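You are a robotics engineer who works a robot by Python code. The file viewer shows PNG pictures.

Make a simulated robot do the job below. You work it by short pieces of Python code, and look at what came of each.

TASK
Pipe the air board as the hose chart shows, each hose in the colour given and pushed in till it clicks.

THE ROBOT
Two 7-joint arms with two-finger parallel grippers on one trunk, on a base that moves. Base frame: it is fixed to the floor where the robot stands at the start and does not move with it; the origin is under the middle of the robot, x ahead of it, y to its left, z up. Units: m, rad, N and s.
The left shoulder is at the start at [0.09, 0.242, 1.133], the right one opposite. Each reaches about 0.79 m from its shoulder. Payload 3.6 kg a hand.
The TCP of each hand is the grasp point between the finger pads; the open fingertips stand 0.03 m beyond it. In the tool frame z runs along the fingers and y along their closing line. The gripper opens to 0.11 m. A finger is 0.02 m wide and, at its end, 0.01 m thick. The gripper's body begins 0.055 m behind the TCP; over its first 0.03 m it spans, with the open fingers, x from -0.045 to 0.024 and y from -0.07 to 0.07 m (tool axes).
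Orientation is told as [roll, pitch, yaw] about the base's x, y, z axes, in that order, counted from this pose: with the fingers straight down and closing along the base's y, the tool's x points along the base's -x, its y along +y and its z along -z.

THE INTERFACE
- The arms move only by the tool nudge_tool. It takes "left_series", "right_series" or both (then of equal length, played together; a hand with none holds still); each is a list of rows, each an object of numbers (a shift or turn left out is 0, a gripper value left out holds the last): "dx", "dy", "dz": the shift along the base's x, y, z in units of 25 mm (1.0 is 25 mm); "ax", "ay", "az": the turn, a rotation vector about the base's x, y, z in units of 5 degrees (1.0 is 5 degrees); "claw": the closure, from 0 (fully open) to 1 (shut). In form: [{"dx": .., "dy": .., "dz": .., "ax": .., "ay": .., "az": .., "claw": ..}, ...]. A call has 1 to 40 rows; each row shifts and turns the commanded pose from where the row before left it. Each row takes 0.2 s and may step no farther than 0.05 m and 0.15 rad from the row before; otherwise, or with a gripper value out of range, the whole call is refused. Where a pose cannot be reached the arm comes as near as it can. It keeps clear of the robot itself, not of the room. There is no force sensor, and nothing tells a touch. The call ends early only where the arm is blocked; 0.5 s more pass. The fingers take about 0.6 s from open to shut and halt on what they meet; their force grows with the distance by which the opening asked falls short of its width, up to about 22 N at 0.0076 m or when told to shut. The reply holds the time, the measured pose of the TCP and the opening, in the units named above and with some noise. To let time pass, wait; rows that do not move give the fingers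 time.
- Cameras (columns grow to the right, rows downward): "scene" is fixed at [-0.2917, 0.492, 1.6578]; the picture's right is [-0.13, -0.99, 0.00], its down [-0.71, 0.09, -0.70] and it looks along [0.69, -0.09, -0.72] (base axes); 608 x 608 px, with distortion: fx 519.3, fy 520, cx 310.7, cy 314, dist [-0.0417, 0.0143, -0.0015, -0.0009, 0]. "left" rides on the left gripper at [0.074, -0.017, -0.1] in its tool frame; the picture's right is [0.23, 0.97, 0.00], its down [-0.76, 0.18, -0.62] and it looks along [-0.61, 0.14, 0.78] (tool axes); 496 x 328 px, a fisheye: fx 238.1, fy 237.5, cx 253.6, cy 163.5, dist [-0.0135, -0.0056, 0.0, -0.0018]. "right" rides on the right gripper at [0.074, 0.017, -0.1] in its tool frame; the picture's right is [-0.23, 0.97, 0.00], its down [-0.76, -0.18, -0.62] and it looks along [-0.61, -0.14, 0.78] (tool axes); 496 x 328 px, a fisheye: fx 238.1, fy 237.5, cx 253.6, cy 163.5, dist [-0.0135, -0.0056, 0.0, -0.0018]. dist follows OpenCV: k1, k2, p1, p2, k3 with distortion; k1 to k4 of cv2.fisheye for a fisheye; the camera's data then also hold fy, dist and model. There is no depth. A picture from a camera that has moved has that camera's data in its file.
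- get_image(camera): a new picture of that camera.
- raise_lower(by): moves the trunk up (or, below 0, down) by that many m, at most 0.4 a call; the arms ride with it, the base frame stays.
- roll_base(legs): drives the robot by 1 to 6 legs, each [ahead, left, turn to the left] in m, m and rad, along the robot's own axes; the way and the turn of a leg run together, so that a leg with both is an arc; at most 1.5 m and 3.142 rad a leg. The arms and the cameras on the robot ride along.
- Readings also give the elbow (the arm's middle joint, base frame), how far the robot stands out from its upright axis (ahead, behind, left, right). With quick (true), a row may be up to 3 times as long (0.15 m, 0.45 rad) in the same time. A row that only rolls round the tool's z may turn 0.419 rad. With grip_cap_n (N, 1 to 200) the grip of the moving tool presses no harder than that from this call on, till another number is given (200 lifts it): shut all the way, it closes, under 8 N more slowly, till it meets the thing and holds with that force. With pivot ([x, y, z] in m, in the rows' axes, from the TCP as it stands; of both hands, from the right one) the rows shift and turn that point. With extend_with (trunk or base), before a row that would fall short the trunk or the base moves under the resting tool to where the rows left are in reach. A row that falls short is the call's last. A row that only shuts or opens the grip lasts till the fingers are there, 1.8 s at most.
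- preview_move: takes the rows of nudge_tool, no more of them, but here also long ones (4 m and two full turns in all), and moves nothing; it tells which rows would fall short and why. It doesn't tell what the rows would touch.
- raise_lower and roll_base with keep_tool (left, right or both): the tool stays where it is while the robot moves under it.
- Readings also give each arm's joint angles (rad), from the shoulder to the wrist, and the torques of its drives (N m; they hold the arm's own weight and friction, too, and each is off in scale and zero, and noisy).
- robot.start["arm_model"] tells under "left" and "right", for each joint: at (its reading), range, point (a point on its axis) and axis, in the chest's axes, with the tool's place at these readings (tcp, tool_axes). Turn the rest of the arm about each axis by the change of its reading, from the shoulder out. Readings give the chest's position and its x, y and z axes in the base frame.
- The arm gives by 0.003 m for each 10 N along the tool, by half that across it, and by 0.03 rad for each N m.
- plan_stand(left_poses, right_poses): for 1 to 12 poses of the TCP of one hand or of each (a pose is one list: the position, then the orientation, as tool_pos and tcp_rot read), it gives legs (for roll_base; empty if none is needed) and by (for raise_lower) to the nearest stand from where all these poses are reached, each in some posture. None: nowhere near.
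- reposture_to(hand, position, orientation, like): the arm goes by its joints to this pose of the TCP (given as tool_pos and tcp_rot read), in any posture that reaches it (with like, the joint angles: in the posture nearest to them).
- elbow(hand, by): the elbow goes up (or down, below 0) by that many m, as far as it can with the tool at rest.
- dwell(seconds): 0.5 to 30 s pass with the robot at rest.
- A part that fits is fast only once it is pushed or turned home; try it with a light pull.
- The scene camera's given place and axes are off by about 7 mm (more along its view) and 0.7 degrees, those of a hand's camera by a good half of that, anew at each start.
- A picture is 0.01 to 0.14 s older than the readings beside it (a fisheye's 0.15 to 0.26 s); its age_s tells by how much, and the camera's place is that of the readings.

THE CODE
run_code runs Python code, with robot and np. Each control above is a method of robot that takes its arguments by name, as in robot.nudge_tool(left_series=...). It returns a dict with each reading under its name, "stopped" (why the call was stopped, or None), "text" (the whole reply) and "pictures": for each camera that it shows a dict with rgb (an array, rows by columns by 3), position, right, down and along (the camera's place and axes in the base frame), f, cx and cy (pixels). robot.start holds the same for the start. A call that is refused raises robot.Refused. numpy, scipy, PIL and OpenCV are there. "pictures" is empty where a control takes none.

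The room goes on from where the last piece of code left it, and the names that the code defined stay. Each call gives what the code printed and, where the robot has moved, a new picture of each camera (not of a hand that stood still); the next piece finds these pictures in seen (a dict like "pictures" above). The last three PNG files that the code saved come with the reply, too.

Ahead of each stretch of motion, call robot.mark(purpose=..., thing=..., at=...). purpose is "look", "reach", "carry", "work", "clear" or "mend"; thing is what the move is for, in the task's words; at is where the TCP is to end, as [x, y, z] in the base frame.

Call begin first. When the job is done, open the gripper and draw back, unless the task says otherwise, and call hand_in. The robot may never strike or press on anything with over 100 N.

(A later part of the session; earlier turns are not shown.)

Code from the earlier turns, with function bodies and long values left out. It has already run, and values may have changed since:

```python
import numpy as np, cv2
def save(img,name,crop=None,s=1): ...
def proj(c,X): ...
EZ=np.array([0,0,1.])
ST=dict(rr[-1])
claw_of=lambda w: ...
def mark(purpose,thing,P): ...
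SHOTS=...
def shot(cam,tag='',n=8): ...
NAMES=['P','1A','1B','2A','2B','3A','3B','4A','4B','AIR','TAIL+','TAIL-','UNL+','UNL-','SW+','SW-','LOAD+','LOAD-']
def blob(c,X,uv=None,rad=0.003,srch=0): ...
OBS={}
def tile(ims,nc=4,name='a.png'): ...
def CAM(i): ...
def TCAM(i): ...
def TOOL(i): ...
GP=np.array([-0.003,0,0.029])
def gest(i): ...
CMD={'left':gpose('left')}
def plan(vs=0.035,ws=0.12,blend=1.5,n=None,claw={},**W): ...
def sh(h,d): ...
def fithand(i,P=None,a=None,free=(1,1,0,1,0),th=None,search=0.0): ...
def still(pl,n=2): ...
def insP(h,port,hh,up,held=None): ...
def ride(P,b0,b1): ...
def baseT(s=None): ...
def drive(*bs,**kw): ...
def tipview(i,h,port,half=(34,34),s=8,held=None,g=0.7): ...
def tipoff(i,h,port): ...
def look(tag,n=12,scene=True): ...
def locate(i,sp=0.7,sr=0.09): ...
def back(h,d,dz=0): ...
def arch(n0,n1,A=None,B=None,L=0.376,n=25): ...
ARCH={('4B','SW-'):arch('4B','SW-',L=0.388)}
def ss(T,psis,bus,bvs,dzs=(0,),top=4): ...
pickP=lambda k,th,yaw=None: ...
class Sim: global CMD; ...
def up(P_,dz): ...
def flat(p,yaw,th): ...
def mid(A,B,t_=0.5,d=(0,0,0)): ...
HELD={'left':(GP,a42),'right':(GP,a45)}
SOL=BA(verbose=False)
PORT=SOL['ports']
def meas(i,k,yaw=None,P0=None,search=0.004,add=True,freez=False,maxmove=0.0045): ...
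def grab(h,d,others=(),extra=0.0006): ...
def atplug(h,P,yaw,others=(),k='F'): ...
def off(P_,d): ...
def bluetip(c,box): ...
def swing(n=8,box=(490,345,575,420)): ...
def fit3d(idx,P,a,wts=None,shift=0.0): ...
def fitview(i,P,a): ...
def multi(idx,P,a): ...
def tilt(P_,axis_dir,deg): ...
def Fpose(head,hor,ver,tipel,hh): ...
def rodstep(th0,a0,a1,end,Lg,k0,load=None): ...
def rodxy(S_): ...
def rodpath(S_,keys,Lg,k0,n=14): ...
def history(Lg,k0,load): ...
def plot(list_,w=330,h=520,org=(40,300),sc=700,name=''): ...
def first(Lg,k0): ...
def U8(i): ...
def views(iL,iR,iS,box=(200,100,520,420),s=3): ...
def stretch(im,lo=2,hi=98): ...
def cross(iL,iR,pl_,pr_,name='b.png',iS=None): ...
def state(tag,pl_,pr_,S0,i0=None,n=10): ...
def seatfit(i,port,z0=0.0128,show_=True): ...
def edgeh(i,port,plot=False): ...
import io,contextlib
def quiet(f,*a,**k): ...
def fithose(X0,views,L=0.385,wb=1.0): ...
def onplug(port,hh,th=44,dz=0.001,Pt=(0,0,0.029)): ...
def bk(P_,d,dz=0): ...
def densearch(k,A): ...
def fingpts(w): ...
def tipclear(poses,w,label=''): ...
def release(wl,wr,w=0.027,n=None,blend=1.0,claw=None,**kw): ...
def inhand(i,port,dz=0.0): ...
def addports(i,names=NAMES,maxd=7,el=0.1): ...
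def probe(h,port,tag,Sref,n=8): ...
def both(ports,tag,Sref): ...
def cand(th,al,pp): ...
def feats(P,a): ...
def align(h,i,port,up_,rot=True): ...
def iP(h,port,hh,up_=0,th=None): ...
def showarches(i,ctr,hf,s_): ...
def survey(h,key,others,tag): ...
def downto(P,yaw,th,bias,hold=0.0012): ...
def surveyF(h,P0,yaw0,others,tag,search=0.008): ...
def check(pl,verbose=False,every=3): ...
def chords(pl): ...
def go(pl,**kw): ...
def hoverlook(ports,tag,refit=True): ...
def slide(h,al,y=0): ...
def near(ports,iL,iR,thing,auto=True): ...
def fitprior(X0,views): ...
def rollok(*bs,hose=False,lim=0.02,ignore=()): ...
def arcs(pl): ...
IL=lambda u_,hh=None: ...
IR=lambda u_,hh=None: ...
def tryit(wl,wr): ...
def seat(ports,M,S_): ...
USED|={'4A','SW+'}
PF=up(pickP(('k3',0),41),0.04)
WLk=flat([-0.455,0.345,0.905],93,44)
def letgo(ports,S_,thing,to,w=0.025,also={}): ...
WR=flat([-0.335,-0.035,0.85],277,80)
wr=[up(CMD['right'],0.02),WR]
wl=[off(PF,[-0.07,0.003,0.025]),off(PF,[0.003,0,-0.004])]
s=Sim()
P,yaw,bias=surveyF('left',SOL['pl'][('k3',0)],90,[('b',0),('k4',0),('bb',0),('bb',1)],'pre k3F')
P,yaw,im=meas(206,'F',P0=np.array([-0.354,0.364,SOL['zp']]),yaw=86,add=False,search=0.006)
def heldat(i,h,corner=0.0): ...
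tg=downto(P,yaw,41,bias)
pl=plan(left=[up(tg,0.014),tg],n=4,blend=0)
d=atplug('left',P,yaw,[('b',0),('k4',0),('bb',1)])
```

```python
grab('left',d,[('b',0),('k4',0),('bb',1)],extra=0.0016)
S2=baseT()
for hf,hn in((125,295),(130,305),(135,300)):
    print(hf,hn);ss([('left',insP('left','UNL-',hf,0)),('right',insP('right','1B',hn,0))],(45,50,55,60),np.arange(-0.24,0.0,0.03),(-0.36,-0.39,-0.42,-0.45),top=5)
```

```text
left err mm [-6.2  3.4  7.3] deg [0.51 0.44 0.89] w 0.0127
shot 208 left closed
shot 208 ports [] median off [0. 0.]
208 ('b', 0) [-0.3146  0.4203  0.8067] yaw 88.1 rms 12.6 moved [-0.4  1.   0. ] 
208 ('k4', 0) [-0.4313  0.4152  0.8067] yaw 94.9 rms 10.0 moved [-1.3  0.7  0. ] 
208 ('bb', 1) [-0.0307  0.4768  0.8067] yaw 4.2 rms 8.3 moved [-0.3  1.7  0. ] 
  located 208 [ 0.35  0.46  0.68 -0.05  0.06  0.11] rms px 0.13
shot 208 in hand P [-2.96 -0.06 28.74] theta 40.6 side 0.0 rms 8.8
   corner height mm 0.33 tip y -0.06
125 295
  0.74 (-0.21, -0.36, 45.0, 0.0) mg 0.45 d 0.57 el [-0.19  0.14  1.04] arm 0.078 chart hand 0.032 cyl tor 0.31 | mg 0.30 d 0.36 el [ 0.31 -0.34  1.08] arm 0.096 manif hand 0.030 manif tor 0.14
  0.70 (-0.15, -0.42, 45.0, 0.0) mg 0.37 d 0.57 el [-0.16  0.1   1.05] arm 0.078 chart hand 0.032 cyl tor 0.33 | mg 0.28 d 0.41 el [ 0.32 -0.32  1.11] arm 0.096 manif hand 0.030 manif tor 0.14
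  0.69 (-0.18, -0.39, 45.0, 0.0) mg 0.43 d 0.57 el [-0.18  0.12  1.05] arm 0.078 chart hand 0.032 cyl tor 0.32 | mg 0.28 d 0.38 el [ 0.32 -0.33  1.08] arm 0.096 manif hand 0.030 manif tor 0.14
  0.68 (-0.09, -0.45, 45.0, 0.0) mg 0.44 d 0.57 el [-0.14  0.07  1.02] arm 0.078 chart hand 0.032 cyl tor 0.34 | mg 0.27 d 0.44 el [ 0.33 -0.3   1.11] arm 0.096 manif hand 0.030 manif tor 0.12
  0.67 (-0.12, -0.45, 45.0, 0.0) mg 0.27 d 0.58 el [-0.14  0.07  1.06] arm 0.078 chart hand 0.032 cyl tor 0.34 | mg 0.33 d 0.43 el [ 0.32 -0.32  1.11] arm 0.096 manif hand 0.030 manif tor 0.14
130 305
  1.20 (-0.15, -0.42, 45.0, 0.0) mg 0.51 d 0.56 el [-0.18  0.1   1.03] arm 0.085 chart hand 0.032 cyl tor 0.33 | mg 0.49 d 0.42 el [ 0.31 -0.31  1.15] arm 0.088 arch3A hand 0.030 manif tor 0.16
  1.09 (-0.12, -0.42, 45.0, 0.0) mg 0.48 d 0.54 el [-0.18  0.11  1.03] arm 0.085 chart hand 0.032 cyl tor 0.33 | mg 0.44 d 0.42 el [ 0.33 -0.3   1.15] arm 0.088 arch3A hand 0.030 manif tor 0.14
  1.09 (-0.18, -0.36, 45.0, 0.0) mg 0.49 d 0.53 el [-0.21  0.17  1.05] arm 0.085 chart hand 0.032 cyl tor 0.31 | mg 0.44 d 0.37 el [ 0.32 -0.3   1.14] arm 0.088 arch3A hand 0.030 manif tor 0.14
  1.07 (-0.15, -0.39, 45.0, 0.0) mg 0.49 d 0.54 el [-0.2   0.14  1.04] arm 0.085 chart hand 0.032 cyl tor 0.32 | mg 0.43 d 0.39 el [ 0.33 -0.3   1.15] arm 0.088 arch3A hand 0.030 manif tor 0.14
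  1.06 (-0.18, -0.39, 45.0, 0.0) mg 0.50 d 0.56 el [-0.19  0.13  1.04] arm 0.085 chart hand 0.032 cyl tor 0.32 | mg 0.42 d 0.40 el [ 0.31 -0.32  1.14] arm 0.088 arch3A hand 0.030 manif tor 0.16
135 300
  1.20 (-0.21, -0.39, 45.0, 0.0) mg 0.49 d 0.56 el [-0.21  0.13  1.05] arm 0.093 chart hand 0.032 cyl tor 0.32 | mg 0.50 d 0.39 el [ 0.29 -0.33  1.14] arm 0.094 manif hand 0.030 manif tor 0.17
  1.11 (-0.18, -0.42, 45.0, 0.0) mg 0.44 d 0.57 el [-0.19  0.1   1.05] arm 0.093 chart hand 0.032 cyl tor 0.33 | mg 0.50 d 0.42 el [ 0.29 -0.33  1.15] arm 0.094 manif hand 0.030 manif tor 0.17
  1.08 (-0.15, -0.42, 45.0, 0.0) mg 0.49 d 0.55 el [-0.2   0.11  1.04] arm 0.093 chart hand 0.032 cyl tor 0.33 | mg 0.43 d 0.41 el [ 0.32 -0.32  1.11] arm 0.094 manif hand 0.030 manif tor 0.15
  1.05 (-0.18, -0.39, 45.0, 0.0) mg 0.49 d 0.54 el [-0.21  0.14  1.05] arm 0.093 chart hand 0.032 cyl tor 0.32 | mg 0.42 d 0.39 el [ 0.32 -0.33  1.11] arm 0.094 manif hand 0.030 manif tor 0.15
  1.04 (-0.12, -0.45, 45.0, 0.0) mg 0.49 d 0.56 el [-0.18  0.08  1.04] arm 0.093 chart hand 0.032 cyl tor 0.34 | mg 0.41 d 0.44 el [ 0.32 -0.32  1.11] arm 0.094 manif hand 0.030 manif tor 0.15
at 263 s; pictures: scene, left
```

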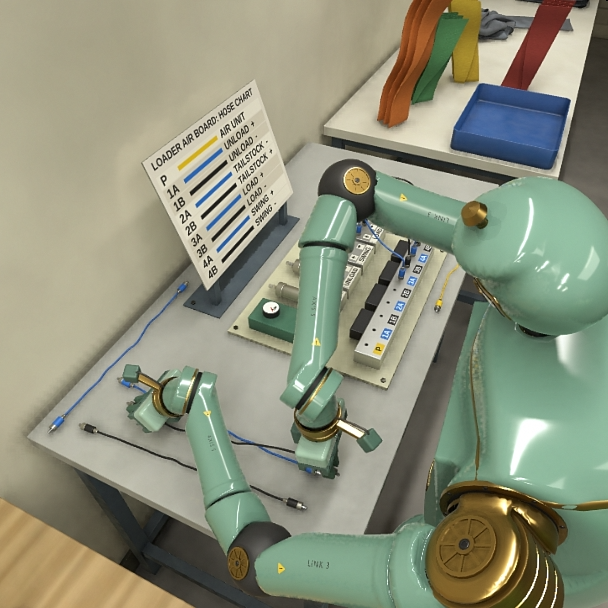

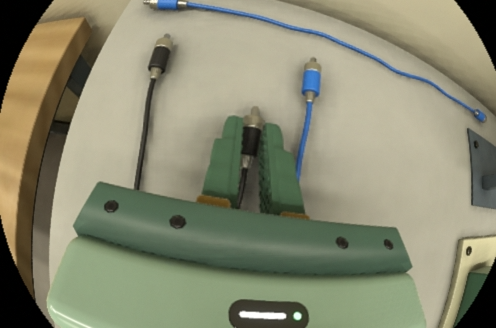

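```python
S3=np.array([-0.19,-0.385,45.]);HF,HN=130,300
IL=lambda u_,hh=None:insP('left','UNL-',hh or HF,u_);IR=lambda u_,hh=None:insP('right','1B',hh or HN,u_)
CL3=off(IL(0.06,133),[-0.022,0.015,0]);CR3=off(IR(0.06,297),[0,-0.012,0]);CL_=ride(CL3,S3,S2);CR_=ride(CR3,S3,S2);print(CL_[0],CR_[0])
l1=off(CMD['left'],[0,-0.008,0.022]);r1=off(CMD['right'],[0,0.008,0.006])
l2=(np.array([-0.41,0.30,0.875]),mid(l1,CL_,0.62)[1]);r2=(np.array([-0.355,0.025,0.875]),mid(r1,CR_,0.65)[1])
pl=tryit([l1,l2,CL_],[r1,r2,CR_])
s=Sim();s.hose=True;s.arms(left=[l1,l2,CL_],right=[r1,r2,CR_]);s.roll(S3);s.arms(left=[IL(0.01)],right=[IR(0.01)])
```

```text
[-0.4614  0.261   0.9259] [-0.3917  0.0758  0.9256]
    left rows 20 bad [] mg 0.51 d 0.544 |J6| 1.29 q [ 1.2   0.34 -0.34  1.09  2.09 -2.3  -0.37] el [-0.62 -0.01  0.99]
    right rows 20 bad [] mg 0.32 d 0.405 |J6| 0.54 q [ 2.05  0.28 -2.05  2.07 -2.41  0.54 -2.25] el [0.02 0.05 1.2 ]
arms | rtor 54 @4, L-R 45 @0, hose 7 table@0, slack 190 @16
8/44:355(-17) 5/44:341(-32) 2/47:331(-42) 7/49:323(-47) 12/52:315(-50) 18/54:307(-53) 24/57:300(-54) 29/59:293(-55) 35/62:286(-55) 41/64:279(-54) 47/66:273(-52) 53/69:267(-50) 58/71:259(-49) 64/74:250(-49) 69/77:240(-49) 74/80:230(-49) 79/83:220(-49) 84/86:210(-48) 88/89:202(-47) 90/90:199(-46)
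   every row is in reach
    left rows 20 bad [] mg 0.51 d 0.544 |J6| 1.29 q [ 1.2   0.34 -0.34  1.09  2.09 -2.3  -0.37] el [-0.62 -0.01  0.99]
    right rows 20 bad [] mg 0.32 d 0.405 |J6| 0.54 q [ 2.05  0.28 -2.05  2.07 -2.41  0.54 -2.25] el [0.02 0.05 1.2 ]
arms | rtor 54 @4, L-R 45 @0, hose 7 table@0, slack 190 @16
roll | lhand 52 chart@4, slack 191 @0
    left rows 3 bad [] mg 0.59 d 0.559 |J6| 2.20 q [ 1.17  0.25 -0.34  0.96  1.94 -2.2  -0.57] el [-0.16  0.08  0.98]
    right rows 3 bad [] mg 0.40 d 0.386 |J6| 0.46 q [ 1.92  0.24 -2.09  1.95 -2.46  0.46 -2.3 ] el [ 0.3  -0.32  1.16]
arms | lhand 40 arch4A@2, rhand 39 manif@2, hose 40 arch4A@2, slack 193 @0
at 263 s; pictures: scene
```

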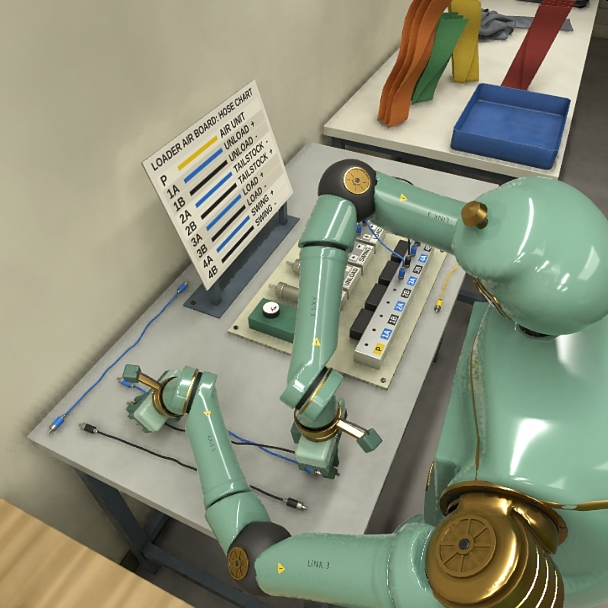

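```python
mark('carry','black hose 1B to UNLOAD -',IL(0));go(pl)
def gripok(): 
    w=[ST[h+'_grip_width'] for h in CMD];print('w',w)
    if min(w)<0.0118: raise RuntimeError('grip lost')
gripok();shot('scene','k3 carry',4);save(SHOTS[-1]['c']['rgb'],'a.png',(0,250,420,608),2)
rollok(S3,hose=True);drive(S3);gripok()
iL,iR,iS=look('k3 above',n=8)
for i in (iL,iR): addports(i);locate(i)
B_={h:gest(i)[0]-CMD[h][0] for h,i in(('left',iL),('right',iR))};print(B_)
```

```text
left err mm [-4.6  2.5  6.4] deg [-0.93  0.54 -0.56] w 0.0127
right err mm [-1.8 -2.1  0.7] deg [ 0.74  1.71 -0.27] w 0.0128
w [0.0127, 0.0128]
shot 209 scene k3 carry
roll | lhand 52 chart@4, slack 191 @0
[[-0.007491741630488807, -0.08591053504725425, -0.8383821859754735]]
left G [0.1341 0.1761 0.9312] z [ 0.428 -0.482 -0.765] x [-0.523  0.558 -0.644] w 0.0127 q [ 1.21  0.28 -0.24  1.06  2.1  -2.45 -0.29] el [-0.16  0.1   1.  ]
right G [ 0.042 -0.006  0.927] z [-0.334  0.662 -0.67 ] x [ 0.304 -0.597 -0.742] w 0.0128 q [ 2.09  0.26 -2.1   2.09 -2.56  0.5  -2.05] el [ 0.3  -0.32  1.21]
base [-0.1829 -0.3878 44.973 ] chest [-0.136 -0.337  1.136] t 270.8
w [0.0127, 0.0128]
shot 210 left k3 above
shot 211 right k3 above
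shot 212 scene k3 above
shot 210 ports ['1A', '1B', '2A', '2B', 'UNL+', 'UNL-'] median off [-0.02  0.48]
  located 210 [ 0.31 -0.1  -0.54  0.03 -0.02  0.01] rms px 0.05
shot 211 ports ['P', '1A', '1B', '2A', '2B', 'TAIL+', 'TAIL-', 'UNL+', 'UNL-'] median off [ 0.14 -0.02]
  located 211 [-0.2  -0.4   0.71 -0.   -0.02 -0.05] rms px 0.09
{'left': array([-0.0022,  0.0043,  0.0074]), 'right': array([-0.0034,  0.0005, -0.0009])}
at 271 s; pictures: scene, right, left, a.png
```

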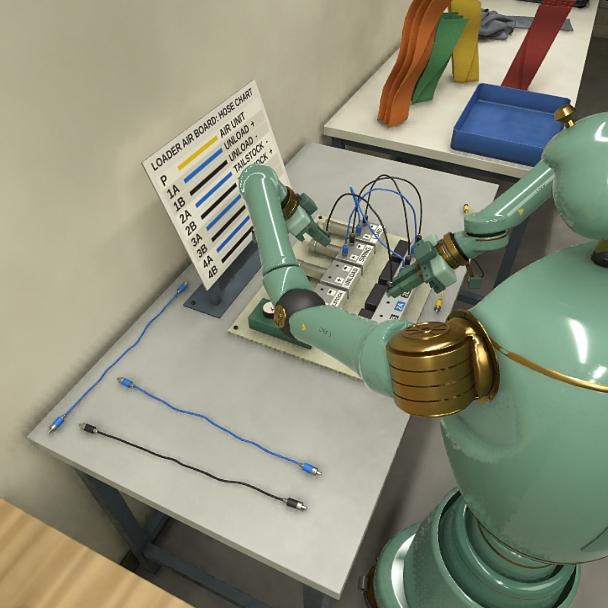

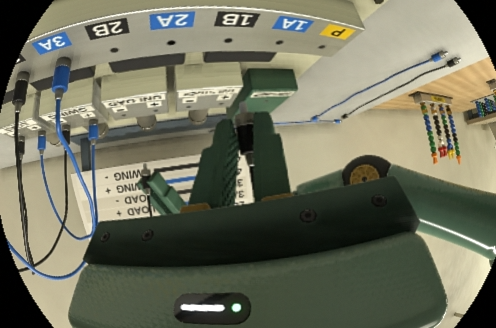

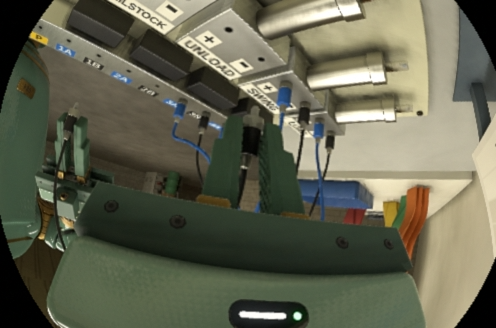

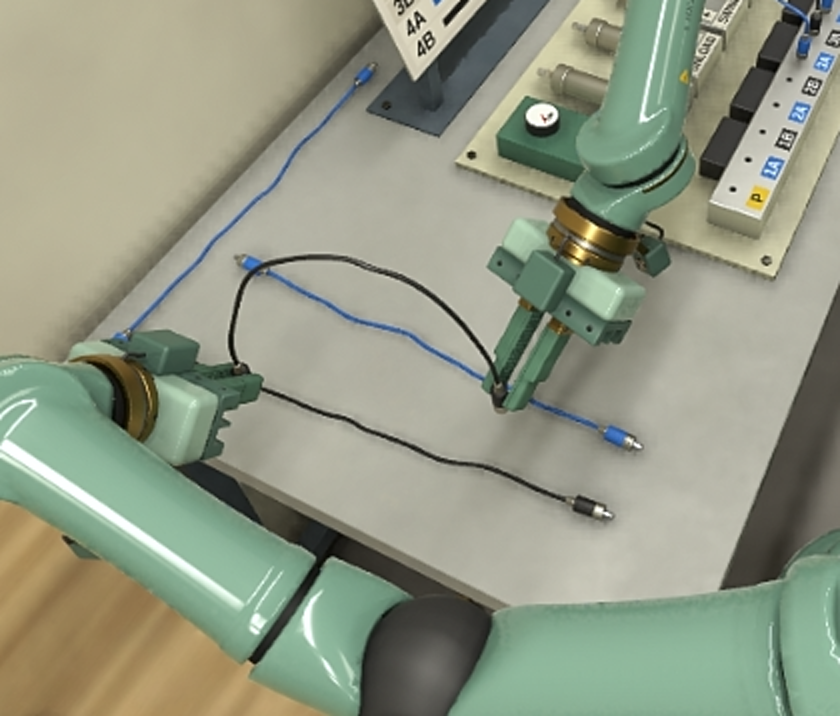

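```python
ports=dict(left='UNL-',right='1B')
def tohover(ports,iL,iR,up_=0.008,via={}):
    T={h:align(h,i,ports[h],up_,True) for h,i in(('left',iL),('right',iR))}
    W={h:via.get(h,[])+[up(T[h],0.018),T[h]] for h in T};s=Sim();s.arms(**W);pl=plan(vs=0.024,blend=0.8,**W);check(pl)
    for h in CMD: tipclear(pl[1][h],0.013,h)
    return pl
pl=tohover(ports,iL,iR);go(still(pl,2));iL,iR,iS=hoverlook(ports,'k3 hover')
```

```text
left rows 3 bad [] mg 0.50 d 0.545 |J6| 2.23 q [ 1.07  0.21 -0.21  1.08  1.84 -2.23 -0.52] el [-0.16  0.07  0.96]
    right rows 3 bad [] mg 0.34 d 0.382 |J6| 0.45 q [ 1.97  0.2  -2.13  1.97 -2.52  0.48 -2.15] el [ 0.29 -0.31  1.18]
arms | lhand 31 cyl@2, rhand 39 manif@2
left rows 4 bad [] min margin 0.48 max d 0.545 end q [ 1.07  0.21 -0.21  1.08  1.84 -2.23 -0.52] elbow [-0.16  0.07  0.96]
right rows 4 bad [] min margin 0.34 max d 0.382 end q [ 1.97  0.2  -2.13  1.97 -2.52  0.48 -2.15] elbow [ 0.29 -0.31  1.18]
left fingers: 4A 22@3, cyl 13@3
right fingers: manif 21@3
left err mm [-1.   2.   8.4] deg [-0.09  1.07 -0.62] w 0.0127
right err mm [-2.6  0.1 -0.5] deg [ 1.65  0.43 -0.26] w 0.0128
shot 213 left k3 hover
shot 214 right k3 hover
shot 215 scene k3 hover
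shot 213 ports ['1A', '1B', '2A', '2B'] median off [-0.65  0.61]
  located 213 [ 1.6   0.28 -1.87  0.02  0.02 -0.  ] rms px 0.10
shot 213 in hand P [-2.51 -0.06 29.26] theta 40.6 side 0.0 rms 19.7
   slid mm 0.68
left UNL- tip-port mm [ 0.18 -0.76  9.44] axis lean deg [0.  0.2]
shot 214 ports ['P', '1A', '1B', '2A', '2B'] median off [-0.11 -1.2 ]
  located 214 [ 0.19  0.75  0.09 -0.03 -0.02 -0.  ] rms px 0.06
shot 214 in hand P [-2.66  0.57 28.46] theta 46.1 side 0.0 rms 18.2
   slid mm 0.30
right 1B tip-port mm [-0.36 -0.5   8.32] axis lean deg [ 0.  -0.1]
at 273 s; pictures: scene, right, left, a.png, b.png
```

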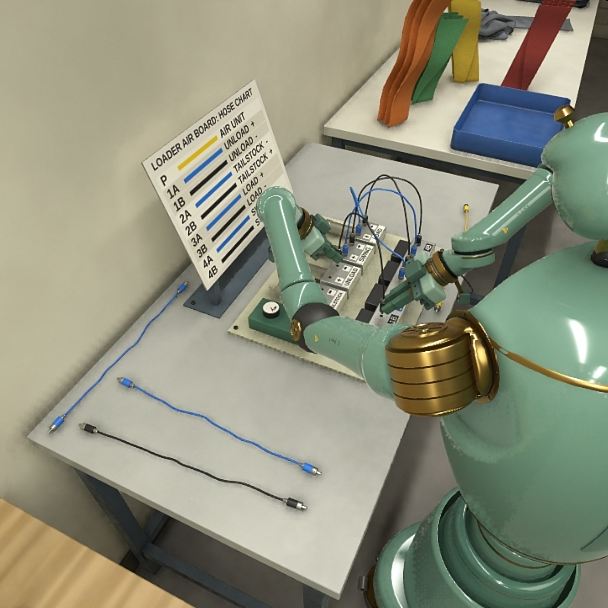

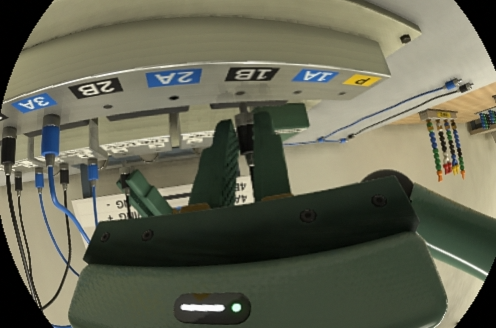

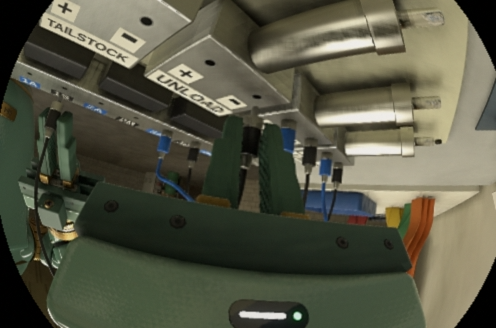

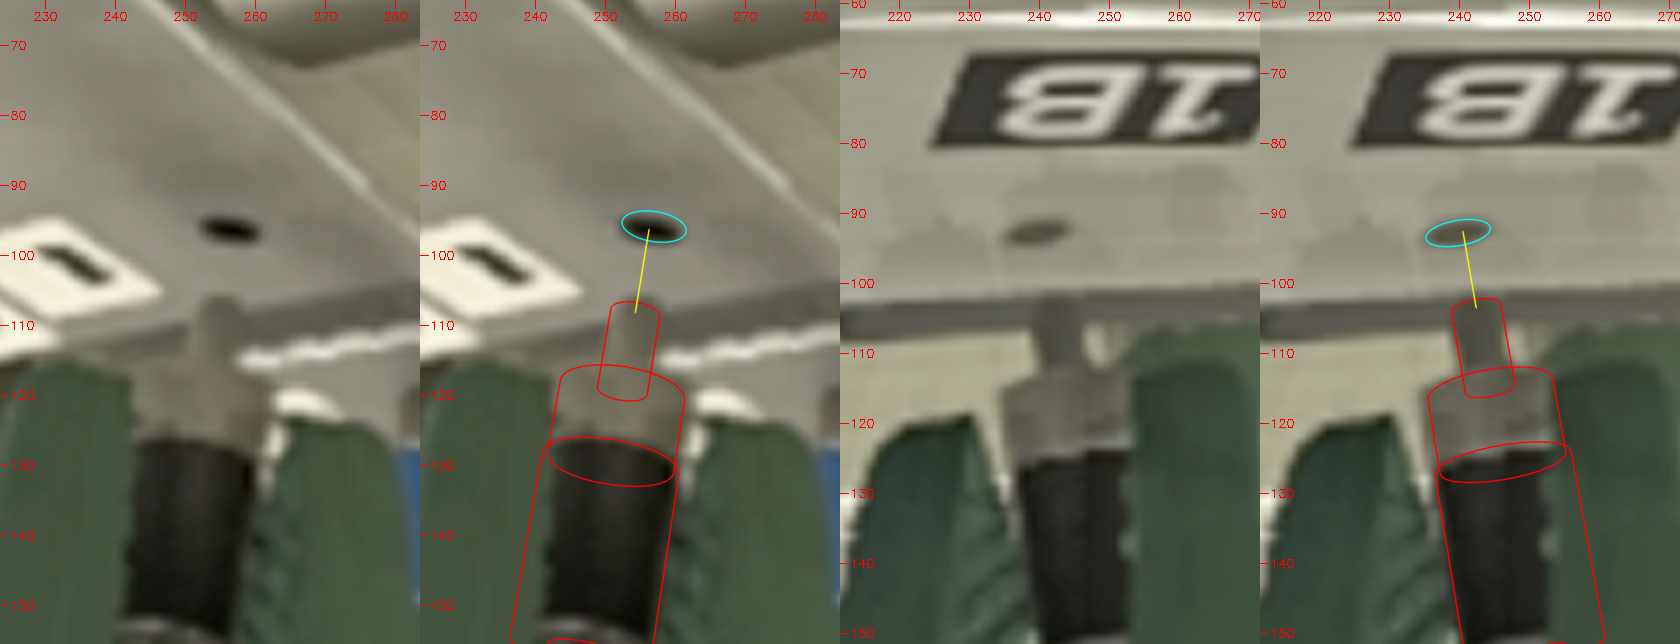

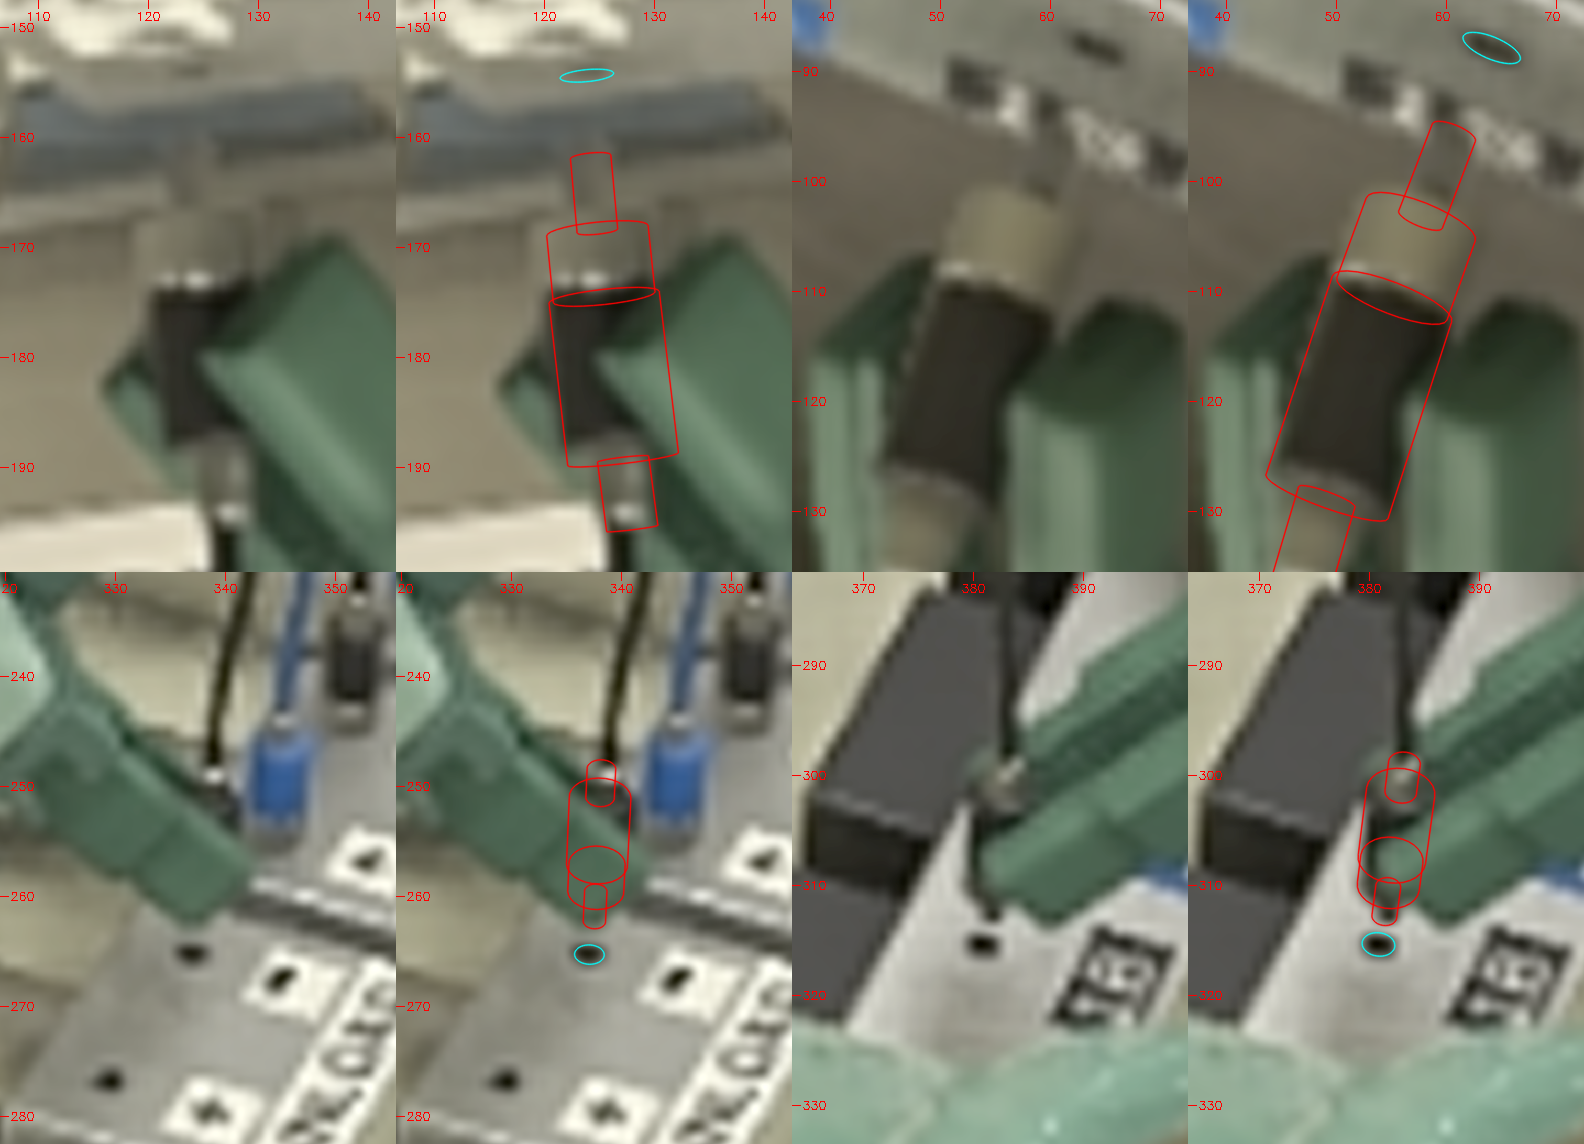

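```python
_addports1=addports
def addports(i,**kw):
    keep={k:v for k,v in OBS.get(i,{}).items() if not isinstance(k,str)}
    b=io.StringIO()
    with contextlib.redirect_stdout(b):
        _addports1(i,**kw);got={k:v for k,v in OBS[i].items() if isinstance(k,str)}
        if got and SHOTS[i]['cam']!='scene':
            locate(i);c=CAM(i)
            for n in NAMES:
                if n in USED or n in got: continue
                d=PORT[n]-c['position'];uv0=proj(c,PORT[n])[0]
                if d@c['along']<0.02 or -d[2]/np.linalg.norm(d)<0.12 or np.hypot(uv0[0]-253.6,uv0[1]-163.5)>245: continue
                b_=blob(c,PORT[n],uv0,rad=0.0029);tol=0.6+0.3/np.linalg.norm(d)
                if b_ is not None and b_[2]<-7*b_[3] and b_[2]<-30 and np.linalg.norm(b_[0]-uv0)<tol and 1.6<b_[1]<3.9: OBS[i][n]=b_[0]
    print('shot',i,'ports',[k for k in OBS[i] if isinstance(k,str)])
for i in(iL,iR): addports(i);locate(i)
slide('left',0.65,0.1);slide('right',0.3,-0.35)
tile(tipview(iL,'left','UNL-',half=(30,46),s=7)+tipview(iR,'right','1B',half=(30,46),s=7),4,'a.png');cross(iL,iR,'UNL-','1B',iS=iS)
```

```text
shot 213 ports ['1A', '1B', '2A', '2B', 'TAIL-', 'UNL+', 'UNL-']
  located 213 [ 2.4  -0.14 -1.85 -0.01 -0.09 -0.14] rms px 0.07
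shot 214 ports ['P', '1A', '1B', '2A', '2B']
  located 214 [ 0.19  0.75  0.09 -0.03 -0.02 -0.  ] rms px 0.07
left UNL- tip-port mm [ 0.45 -0.38  8.39] axis lean deg [-0.1  0. ]
right 1B tip-port mm [-0.04 -0.34  8.02] axis lean deg [ 0.  -0.1]
at 273 s; pictures: a.png, b.png
```

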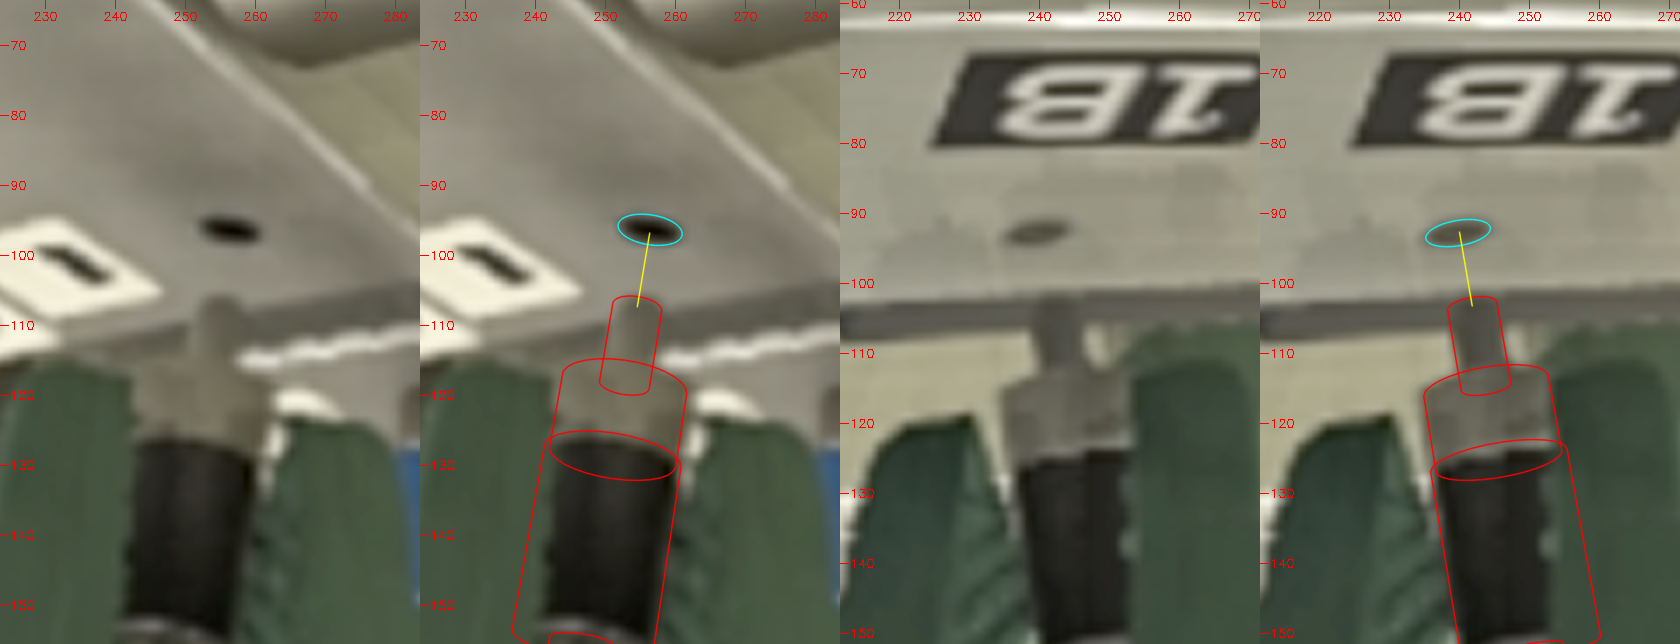

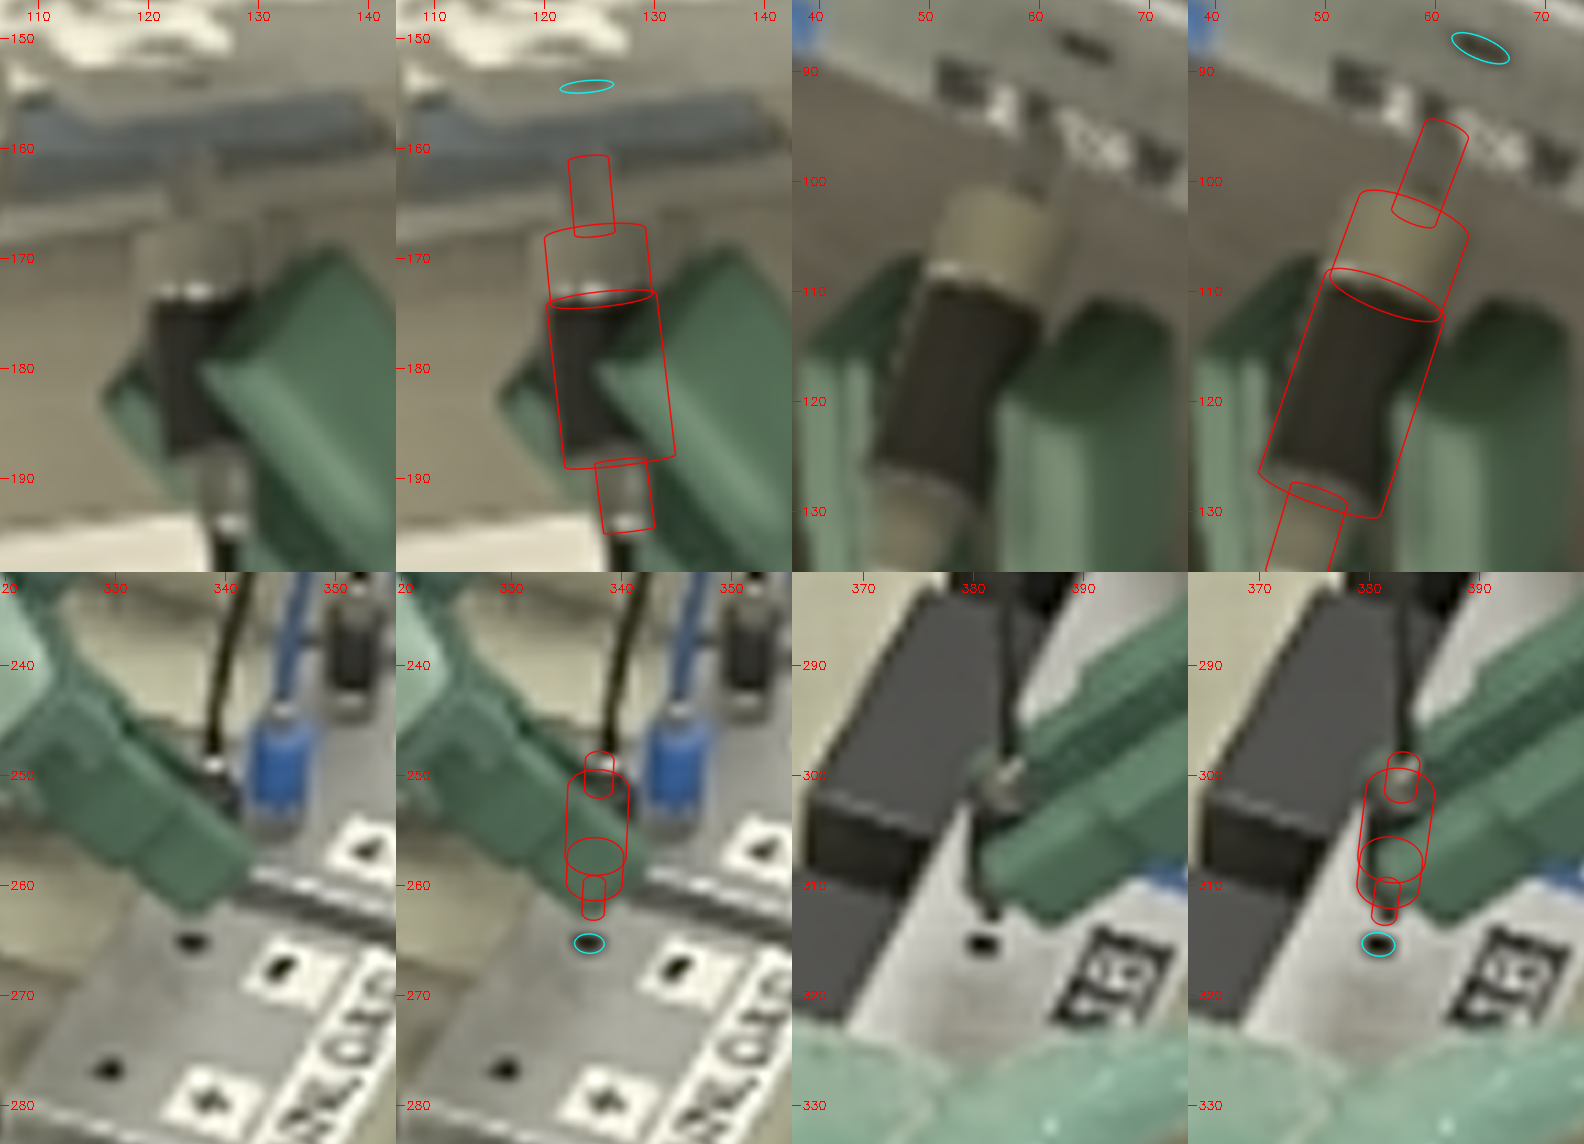

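```python
def deeper(h,i,mm):
    c=TCAM(i);v=HELD[h][0]-c['position'];HELD[h]=(HELD[h][0]+v/np.linalg.norm(v)*mm*1e-3,HELD[h][1])
deeper('left',iL,1.0)
S0=dict(ST);M={h:dict(o=tipoff(i,h,ports[h])) for h,i in(('left',iL),('right',iR))};print({h:M[h]['o']*1e3 for h in M})
mark('work','black hose 1B to UNLOAD -',sh('left',[0,0,-0.017]));r=seat(ports,M,S0)
```

```text
{'left': array([ 1.1636, -1.0063,  8.0735]), 'right': array([-0.0438, -0.3397,  8.0228])}
>> left UNL- in t 273.9 tip [ 0.57 -1.08 -3.03] edge 7.5 F [-1.7 -0.6  7.3] w 0.0127 ports 5
>> right 1B in t 273.9 tip [-0.01  0.38 -2.09] edge 7.2 F [1.  1.2 6.3] w 0.0128 ports 4
>> left UNL- home t 275.0 tip [ 0.61 -0.76 -8.66] edge 7.9 F [-0.6  2.6 15.9] w 0.0127 ports 5
>> right 1B home t 275.0 tip [-0.17  0.65 -8.8 ] edge 8.0 F [ 2.9  1.6 18. ] w 0.0128 ports 4
>> left UNL- light pull t 275.9 tip [ 0.51 -0.51 -8.76] edge 7.9 F [ 1.1  0.4 -2. ] w 0.0127 ports 5
>> right 1B light pull t 275.9 tip [-0.24  0.27 -8.76] edge 8.2 F [-0.5  0.7 -2.9] w 0.0128 ports 4
left UNL- tip-port mm [ 0.51 -0.51 -8.76] axis lean deg [ 0. -0.]
right 1B tip-port mm [-0.24  0.27 -8.76] axis lean deg [-0.1 -0.2]
at 276 s; pictures: scene, right, left, a.png
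```

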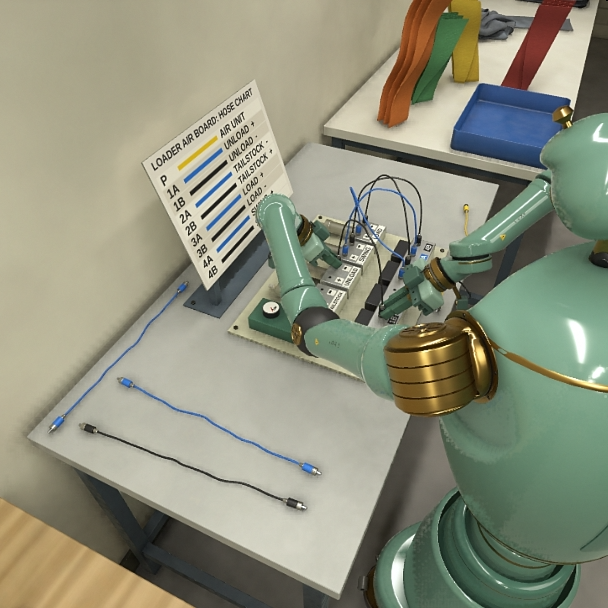

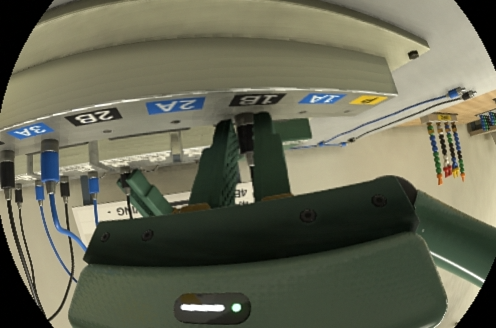

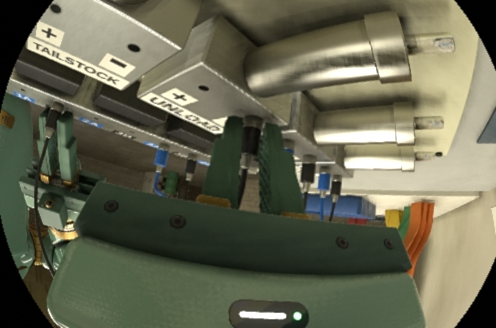

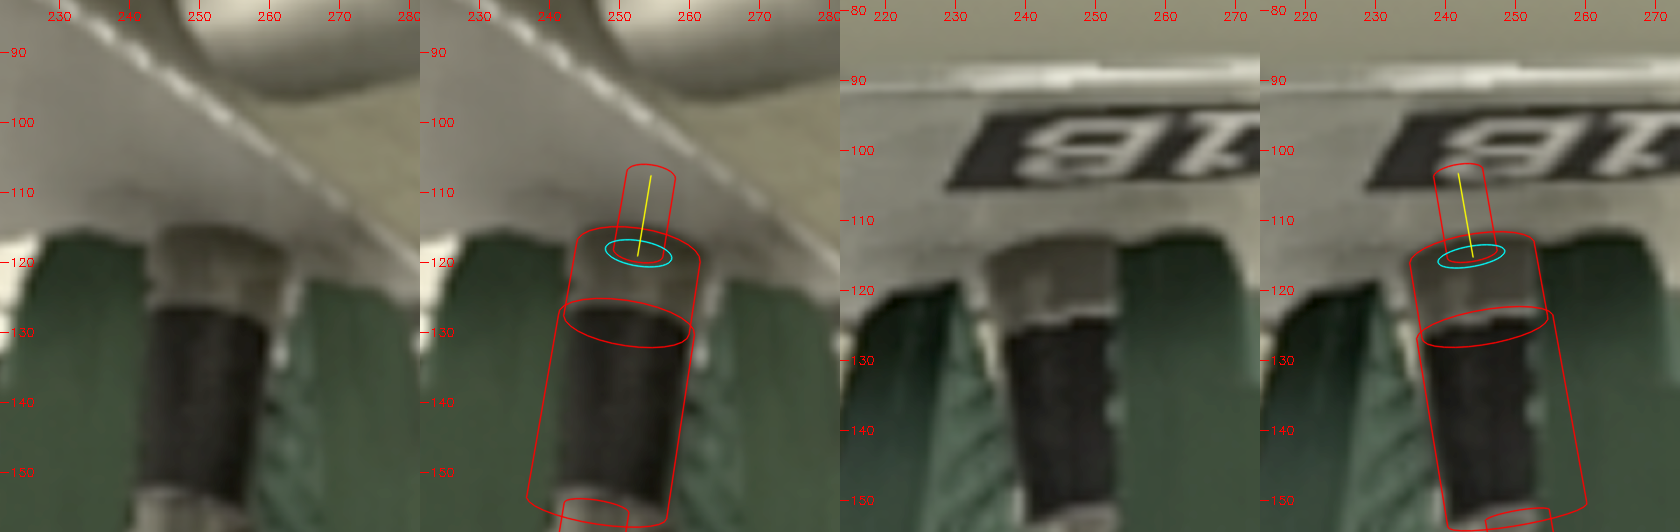

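```python
shot('scene','k3 seated',10);iS=len(SHOTS)-1;USED|={'1B','UNL-'}
ARCH[('1B','UNL-')]=arch('1B','UNL-',L=0.385)
tile([showarches(iS,(370,255),(55,75),7)],1,'a.png')
b0=baseT();Sk=np.array([-0.255,-0.348,91.])
TRs=flat([-0.325,-0.02,0.895],272,78);TR=ride(TRs,Sk,b0);print(TR[0])
TL=(np.array([0.05,0.185,0.955]),ride(flat([0,0,0],108,62),Sk,b0)[1]);print(ride(TL,b0,Sk)[0])
wl=[back('left',0.05),(np.array([0.09,0.2,0.915]),mid(CMD['left'],TL,0.3)[1]),TL];wr=[back('right',0.05),off(mid(back('right',0.05),TR,0.45),[0.005,-0.015,0.005]),TR]
WLk=flat([-0.42,0.36,0.90],92,44);PNg=pickP(('b',1),45)
s=Sim();s.arms(left=wl,right=wr);s.roll(Sk);s.arms(left=[WLk],right=[up(PNg,0.03),PNg])
PF=flat([-0.314,0.38,0.845],90,41);WR=flat([-0.305,-0.03,0.85],277,80);s.arms(right=[up(PNg,0.02),WR],left=[off(PF,[-0.06,0,0.02]),PF])
pl=plan(left=wl,right=wr);check(pl)
for h in CMD: tipclear(pl[1][h],0.026,h)
```

```text
shot 222 scene k3 seated
[ 0.0043 -0.1094  0.895 ]
[-0.505   0.2174  0.955 ]
    left rows 17 bad [] mg 0.32 d 0.545 |J6| 2.28 q [ 1.21  0.64 -0.77  1.95  1.77 -2.53 -1.03] el [-0.25  0.13  1.01]
    right rows 17 bad [] mg 0.33 d 0.416 |J6| 0.54 q [ 2.19 -0.07 -2.01  1.81 -1.32  1.22 -1.92] el [ 0.22 -0.26  1.24]
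arms | lhand 21 arch1B@0, rhand 26 arch1B@0, rtor 54 @12
roll | 
    left rows 8 bad [] mg 0.38 d 0.481 |J6| 1.57 q [ 1.21  0.39 -0.94  1.49  0.87 -1.57 -1.84] el [-0.6  -0.    0.99]
    right rows 8 bad [] mg 0.28 d 0.542 |J6| 1.25 q [ 1.63 -0.12 -1.96  1.11 -1.36  1.8  -2.63] el [-0.09  0.05  1.07]
arms | L-R 18 @5
    right rows 8 bad [] mg 0.30 d 0.536 |J6| 1.45 q [ 1.89  0.03 -1.88  1.9  -1.79  1.45 -1.87] el [-0.04  0.06  1.16]
    left rows 8 bad [] mg 0.50 d 0.533 |J6| 1.35 q [ 1.19  0.1  -1.02  1.17  0.57 -1.35 -1.83] el [-0.51  0.01  0.97]
arms | rtor 52 @7, L-R 0 @1
left rows 17 bad [] min margin 0.32 max d 0.545 end q [ 1.21  0.64 -0.77  1.95  1.77 -2.53 -1.03] elbow [-0.25  0.13  1.01]
right rows 17 bad [] min margin 0.33 max d 0.416 end q [ 2.19 -0.07 -2.01  1.81 -1.32  1.22 -1.92] elbow [ 0.22 -0.26  1.24]
left fingers: 1B 5@0, cyl 9@0
right fingers: 1B 6@0, manif 15@0
at 276 s; pictures: scene, a.png
```

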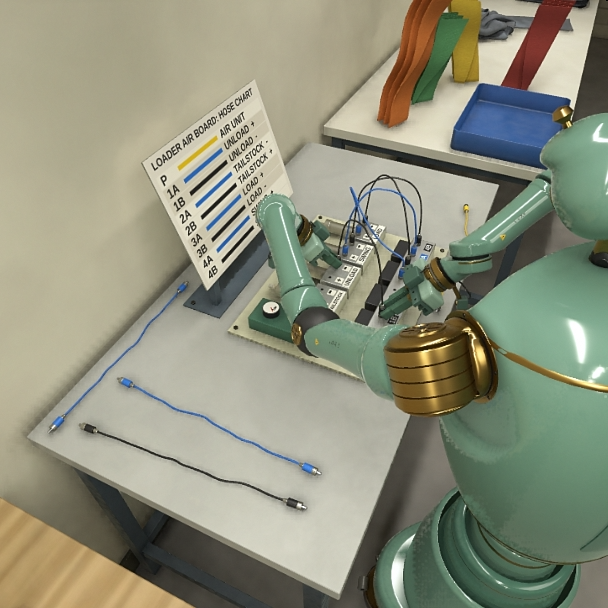

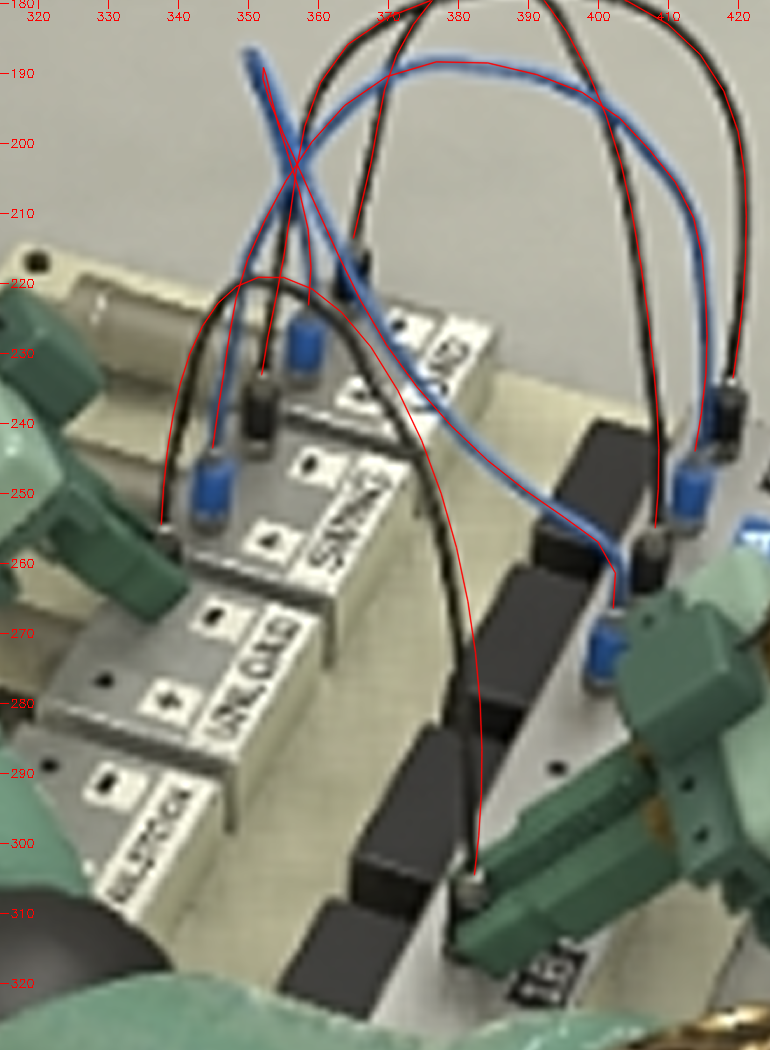

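```python
m=letgo(ports,S0,'black hose 1B to UNLOAD -',TL,also=dict(left=('UNL-','SW-','LOAD+','LOAD-'),right=('1B','3A')))
if all(m[h]['e']<8.55 for h in m):
    cl=[claw_of(0.025)]*7+[claw_of(0.034)];pl=plan(left=wl,right=wr,claw=dict(left=cl,right=cl));check(pl);go(pl)
    rollok(Sk);mark('reach','blue hose for 1A, near plug',PNg);drive(Sk)
    P,yaw,bias=survey('right',('b',1),[('k4',1)],'pre bN')
```

```text
>> left UNL- open t 276.9 tip [ 0.6  -0.92 -6.75] edge 8.0 F [ 0.4 -0.6 -0.1] w 0.0247 ports 4
>> right 1B open t 276.9 tip [-0.07 -0.39 -6.87] edge 8.6 F [ 2.4 -0.7  1.7] w 0.025 ports 4
[('UNL-', 8.0), ('SW-', 8.2), ('LOAD+', 8.6), ('LOAD-', 8.3)]
[('1B', 8.6), ('3A', 7.8)]
at 277 s; pictures: scene, right, left
```

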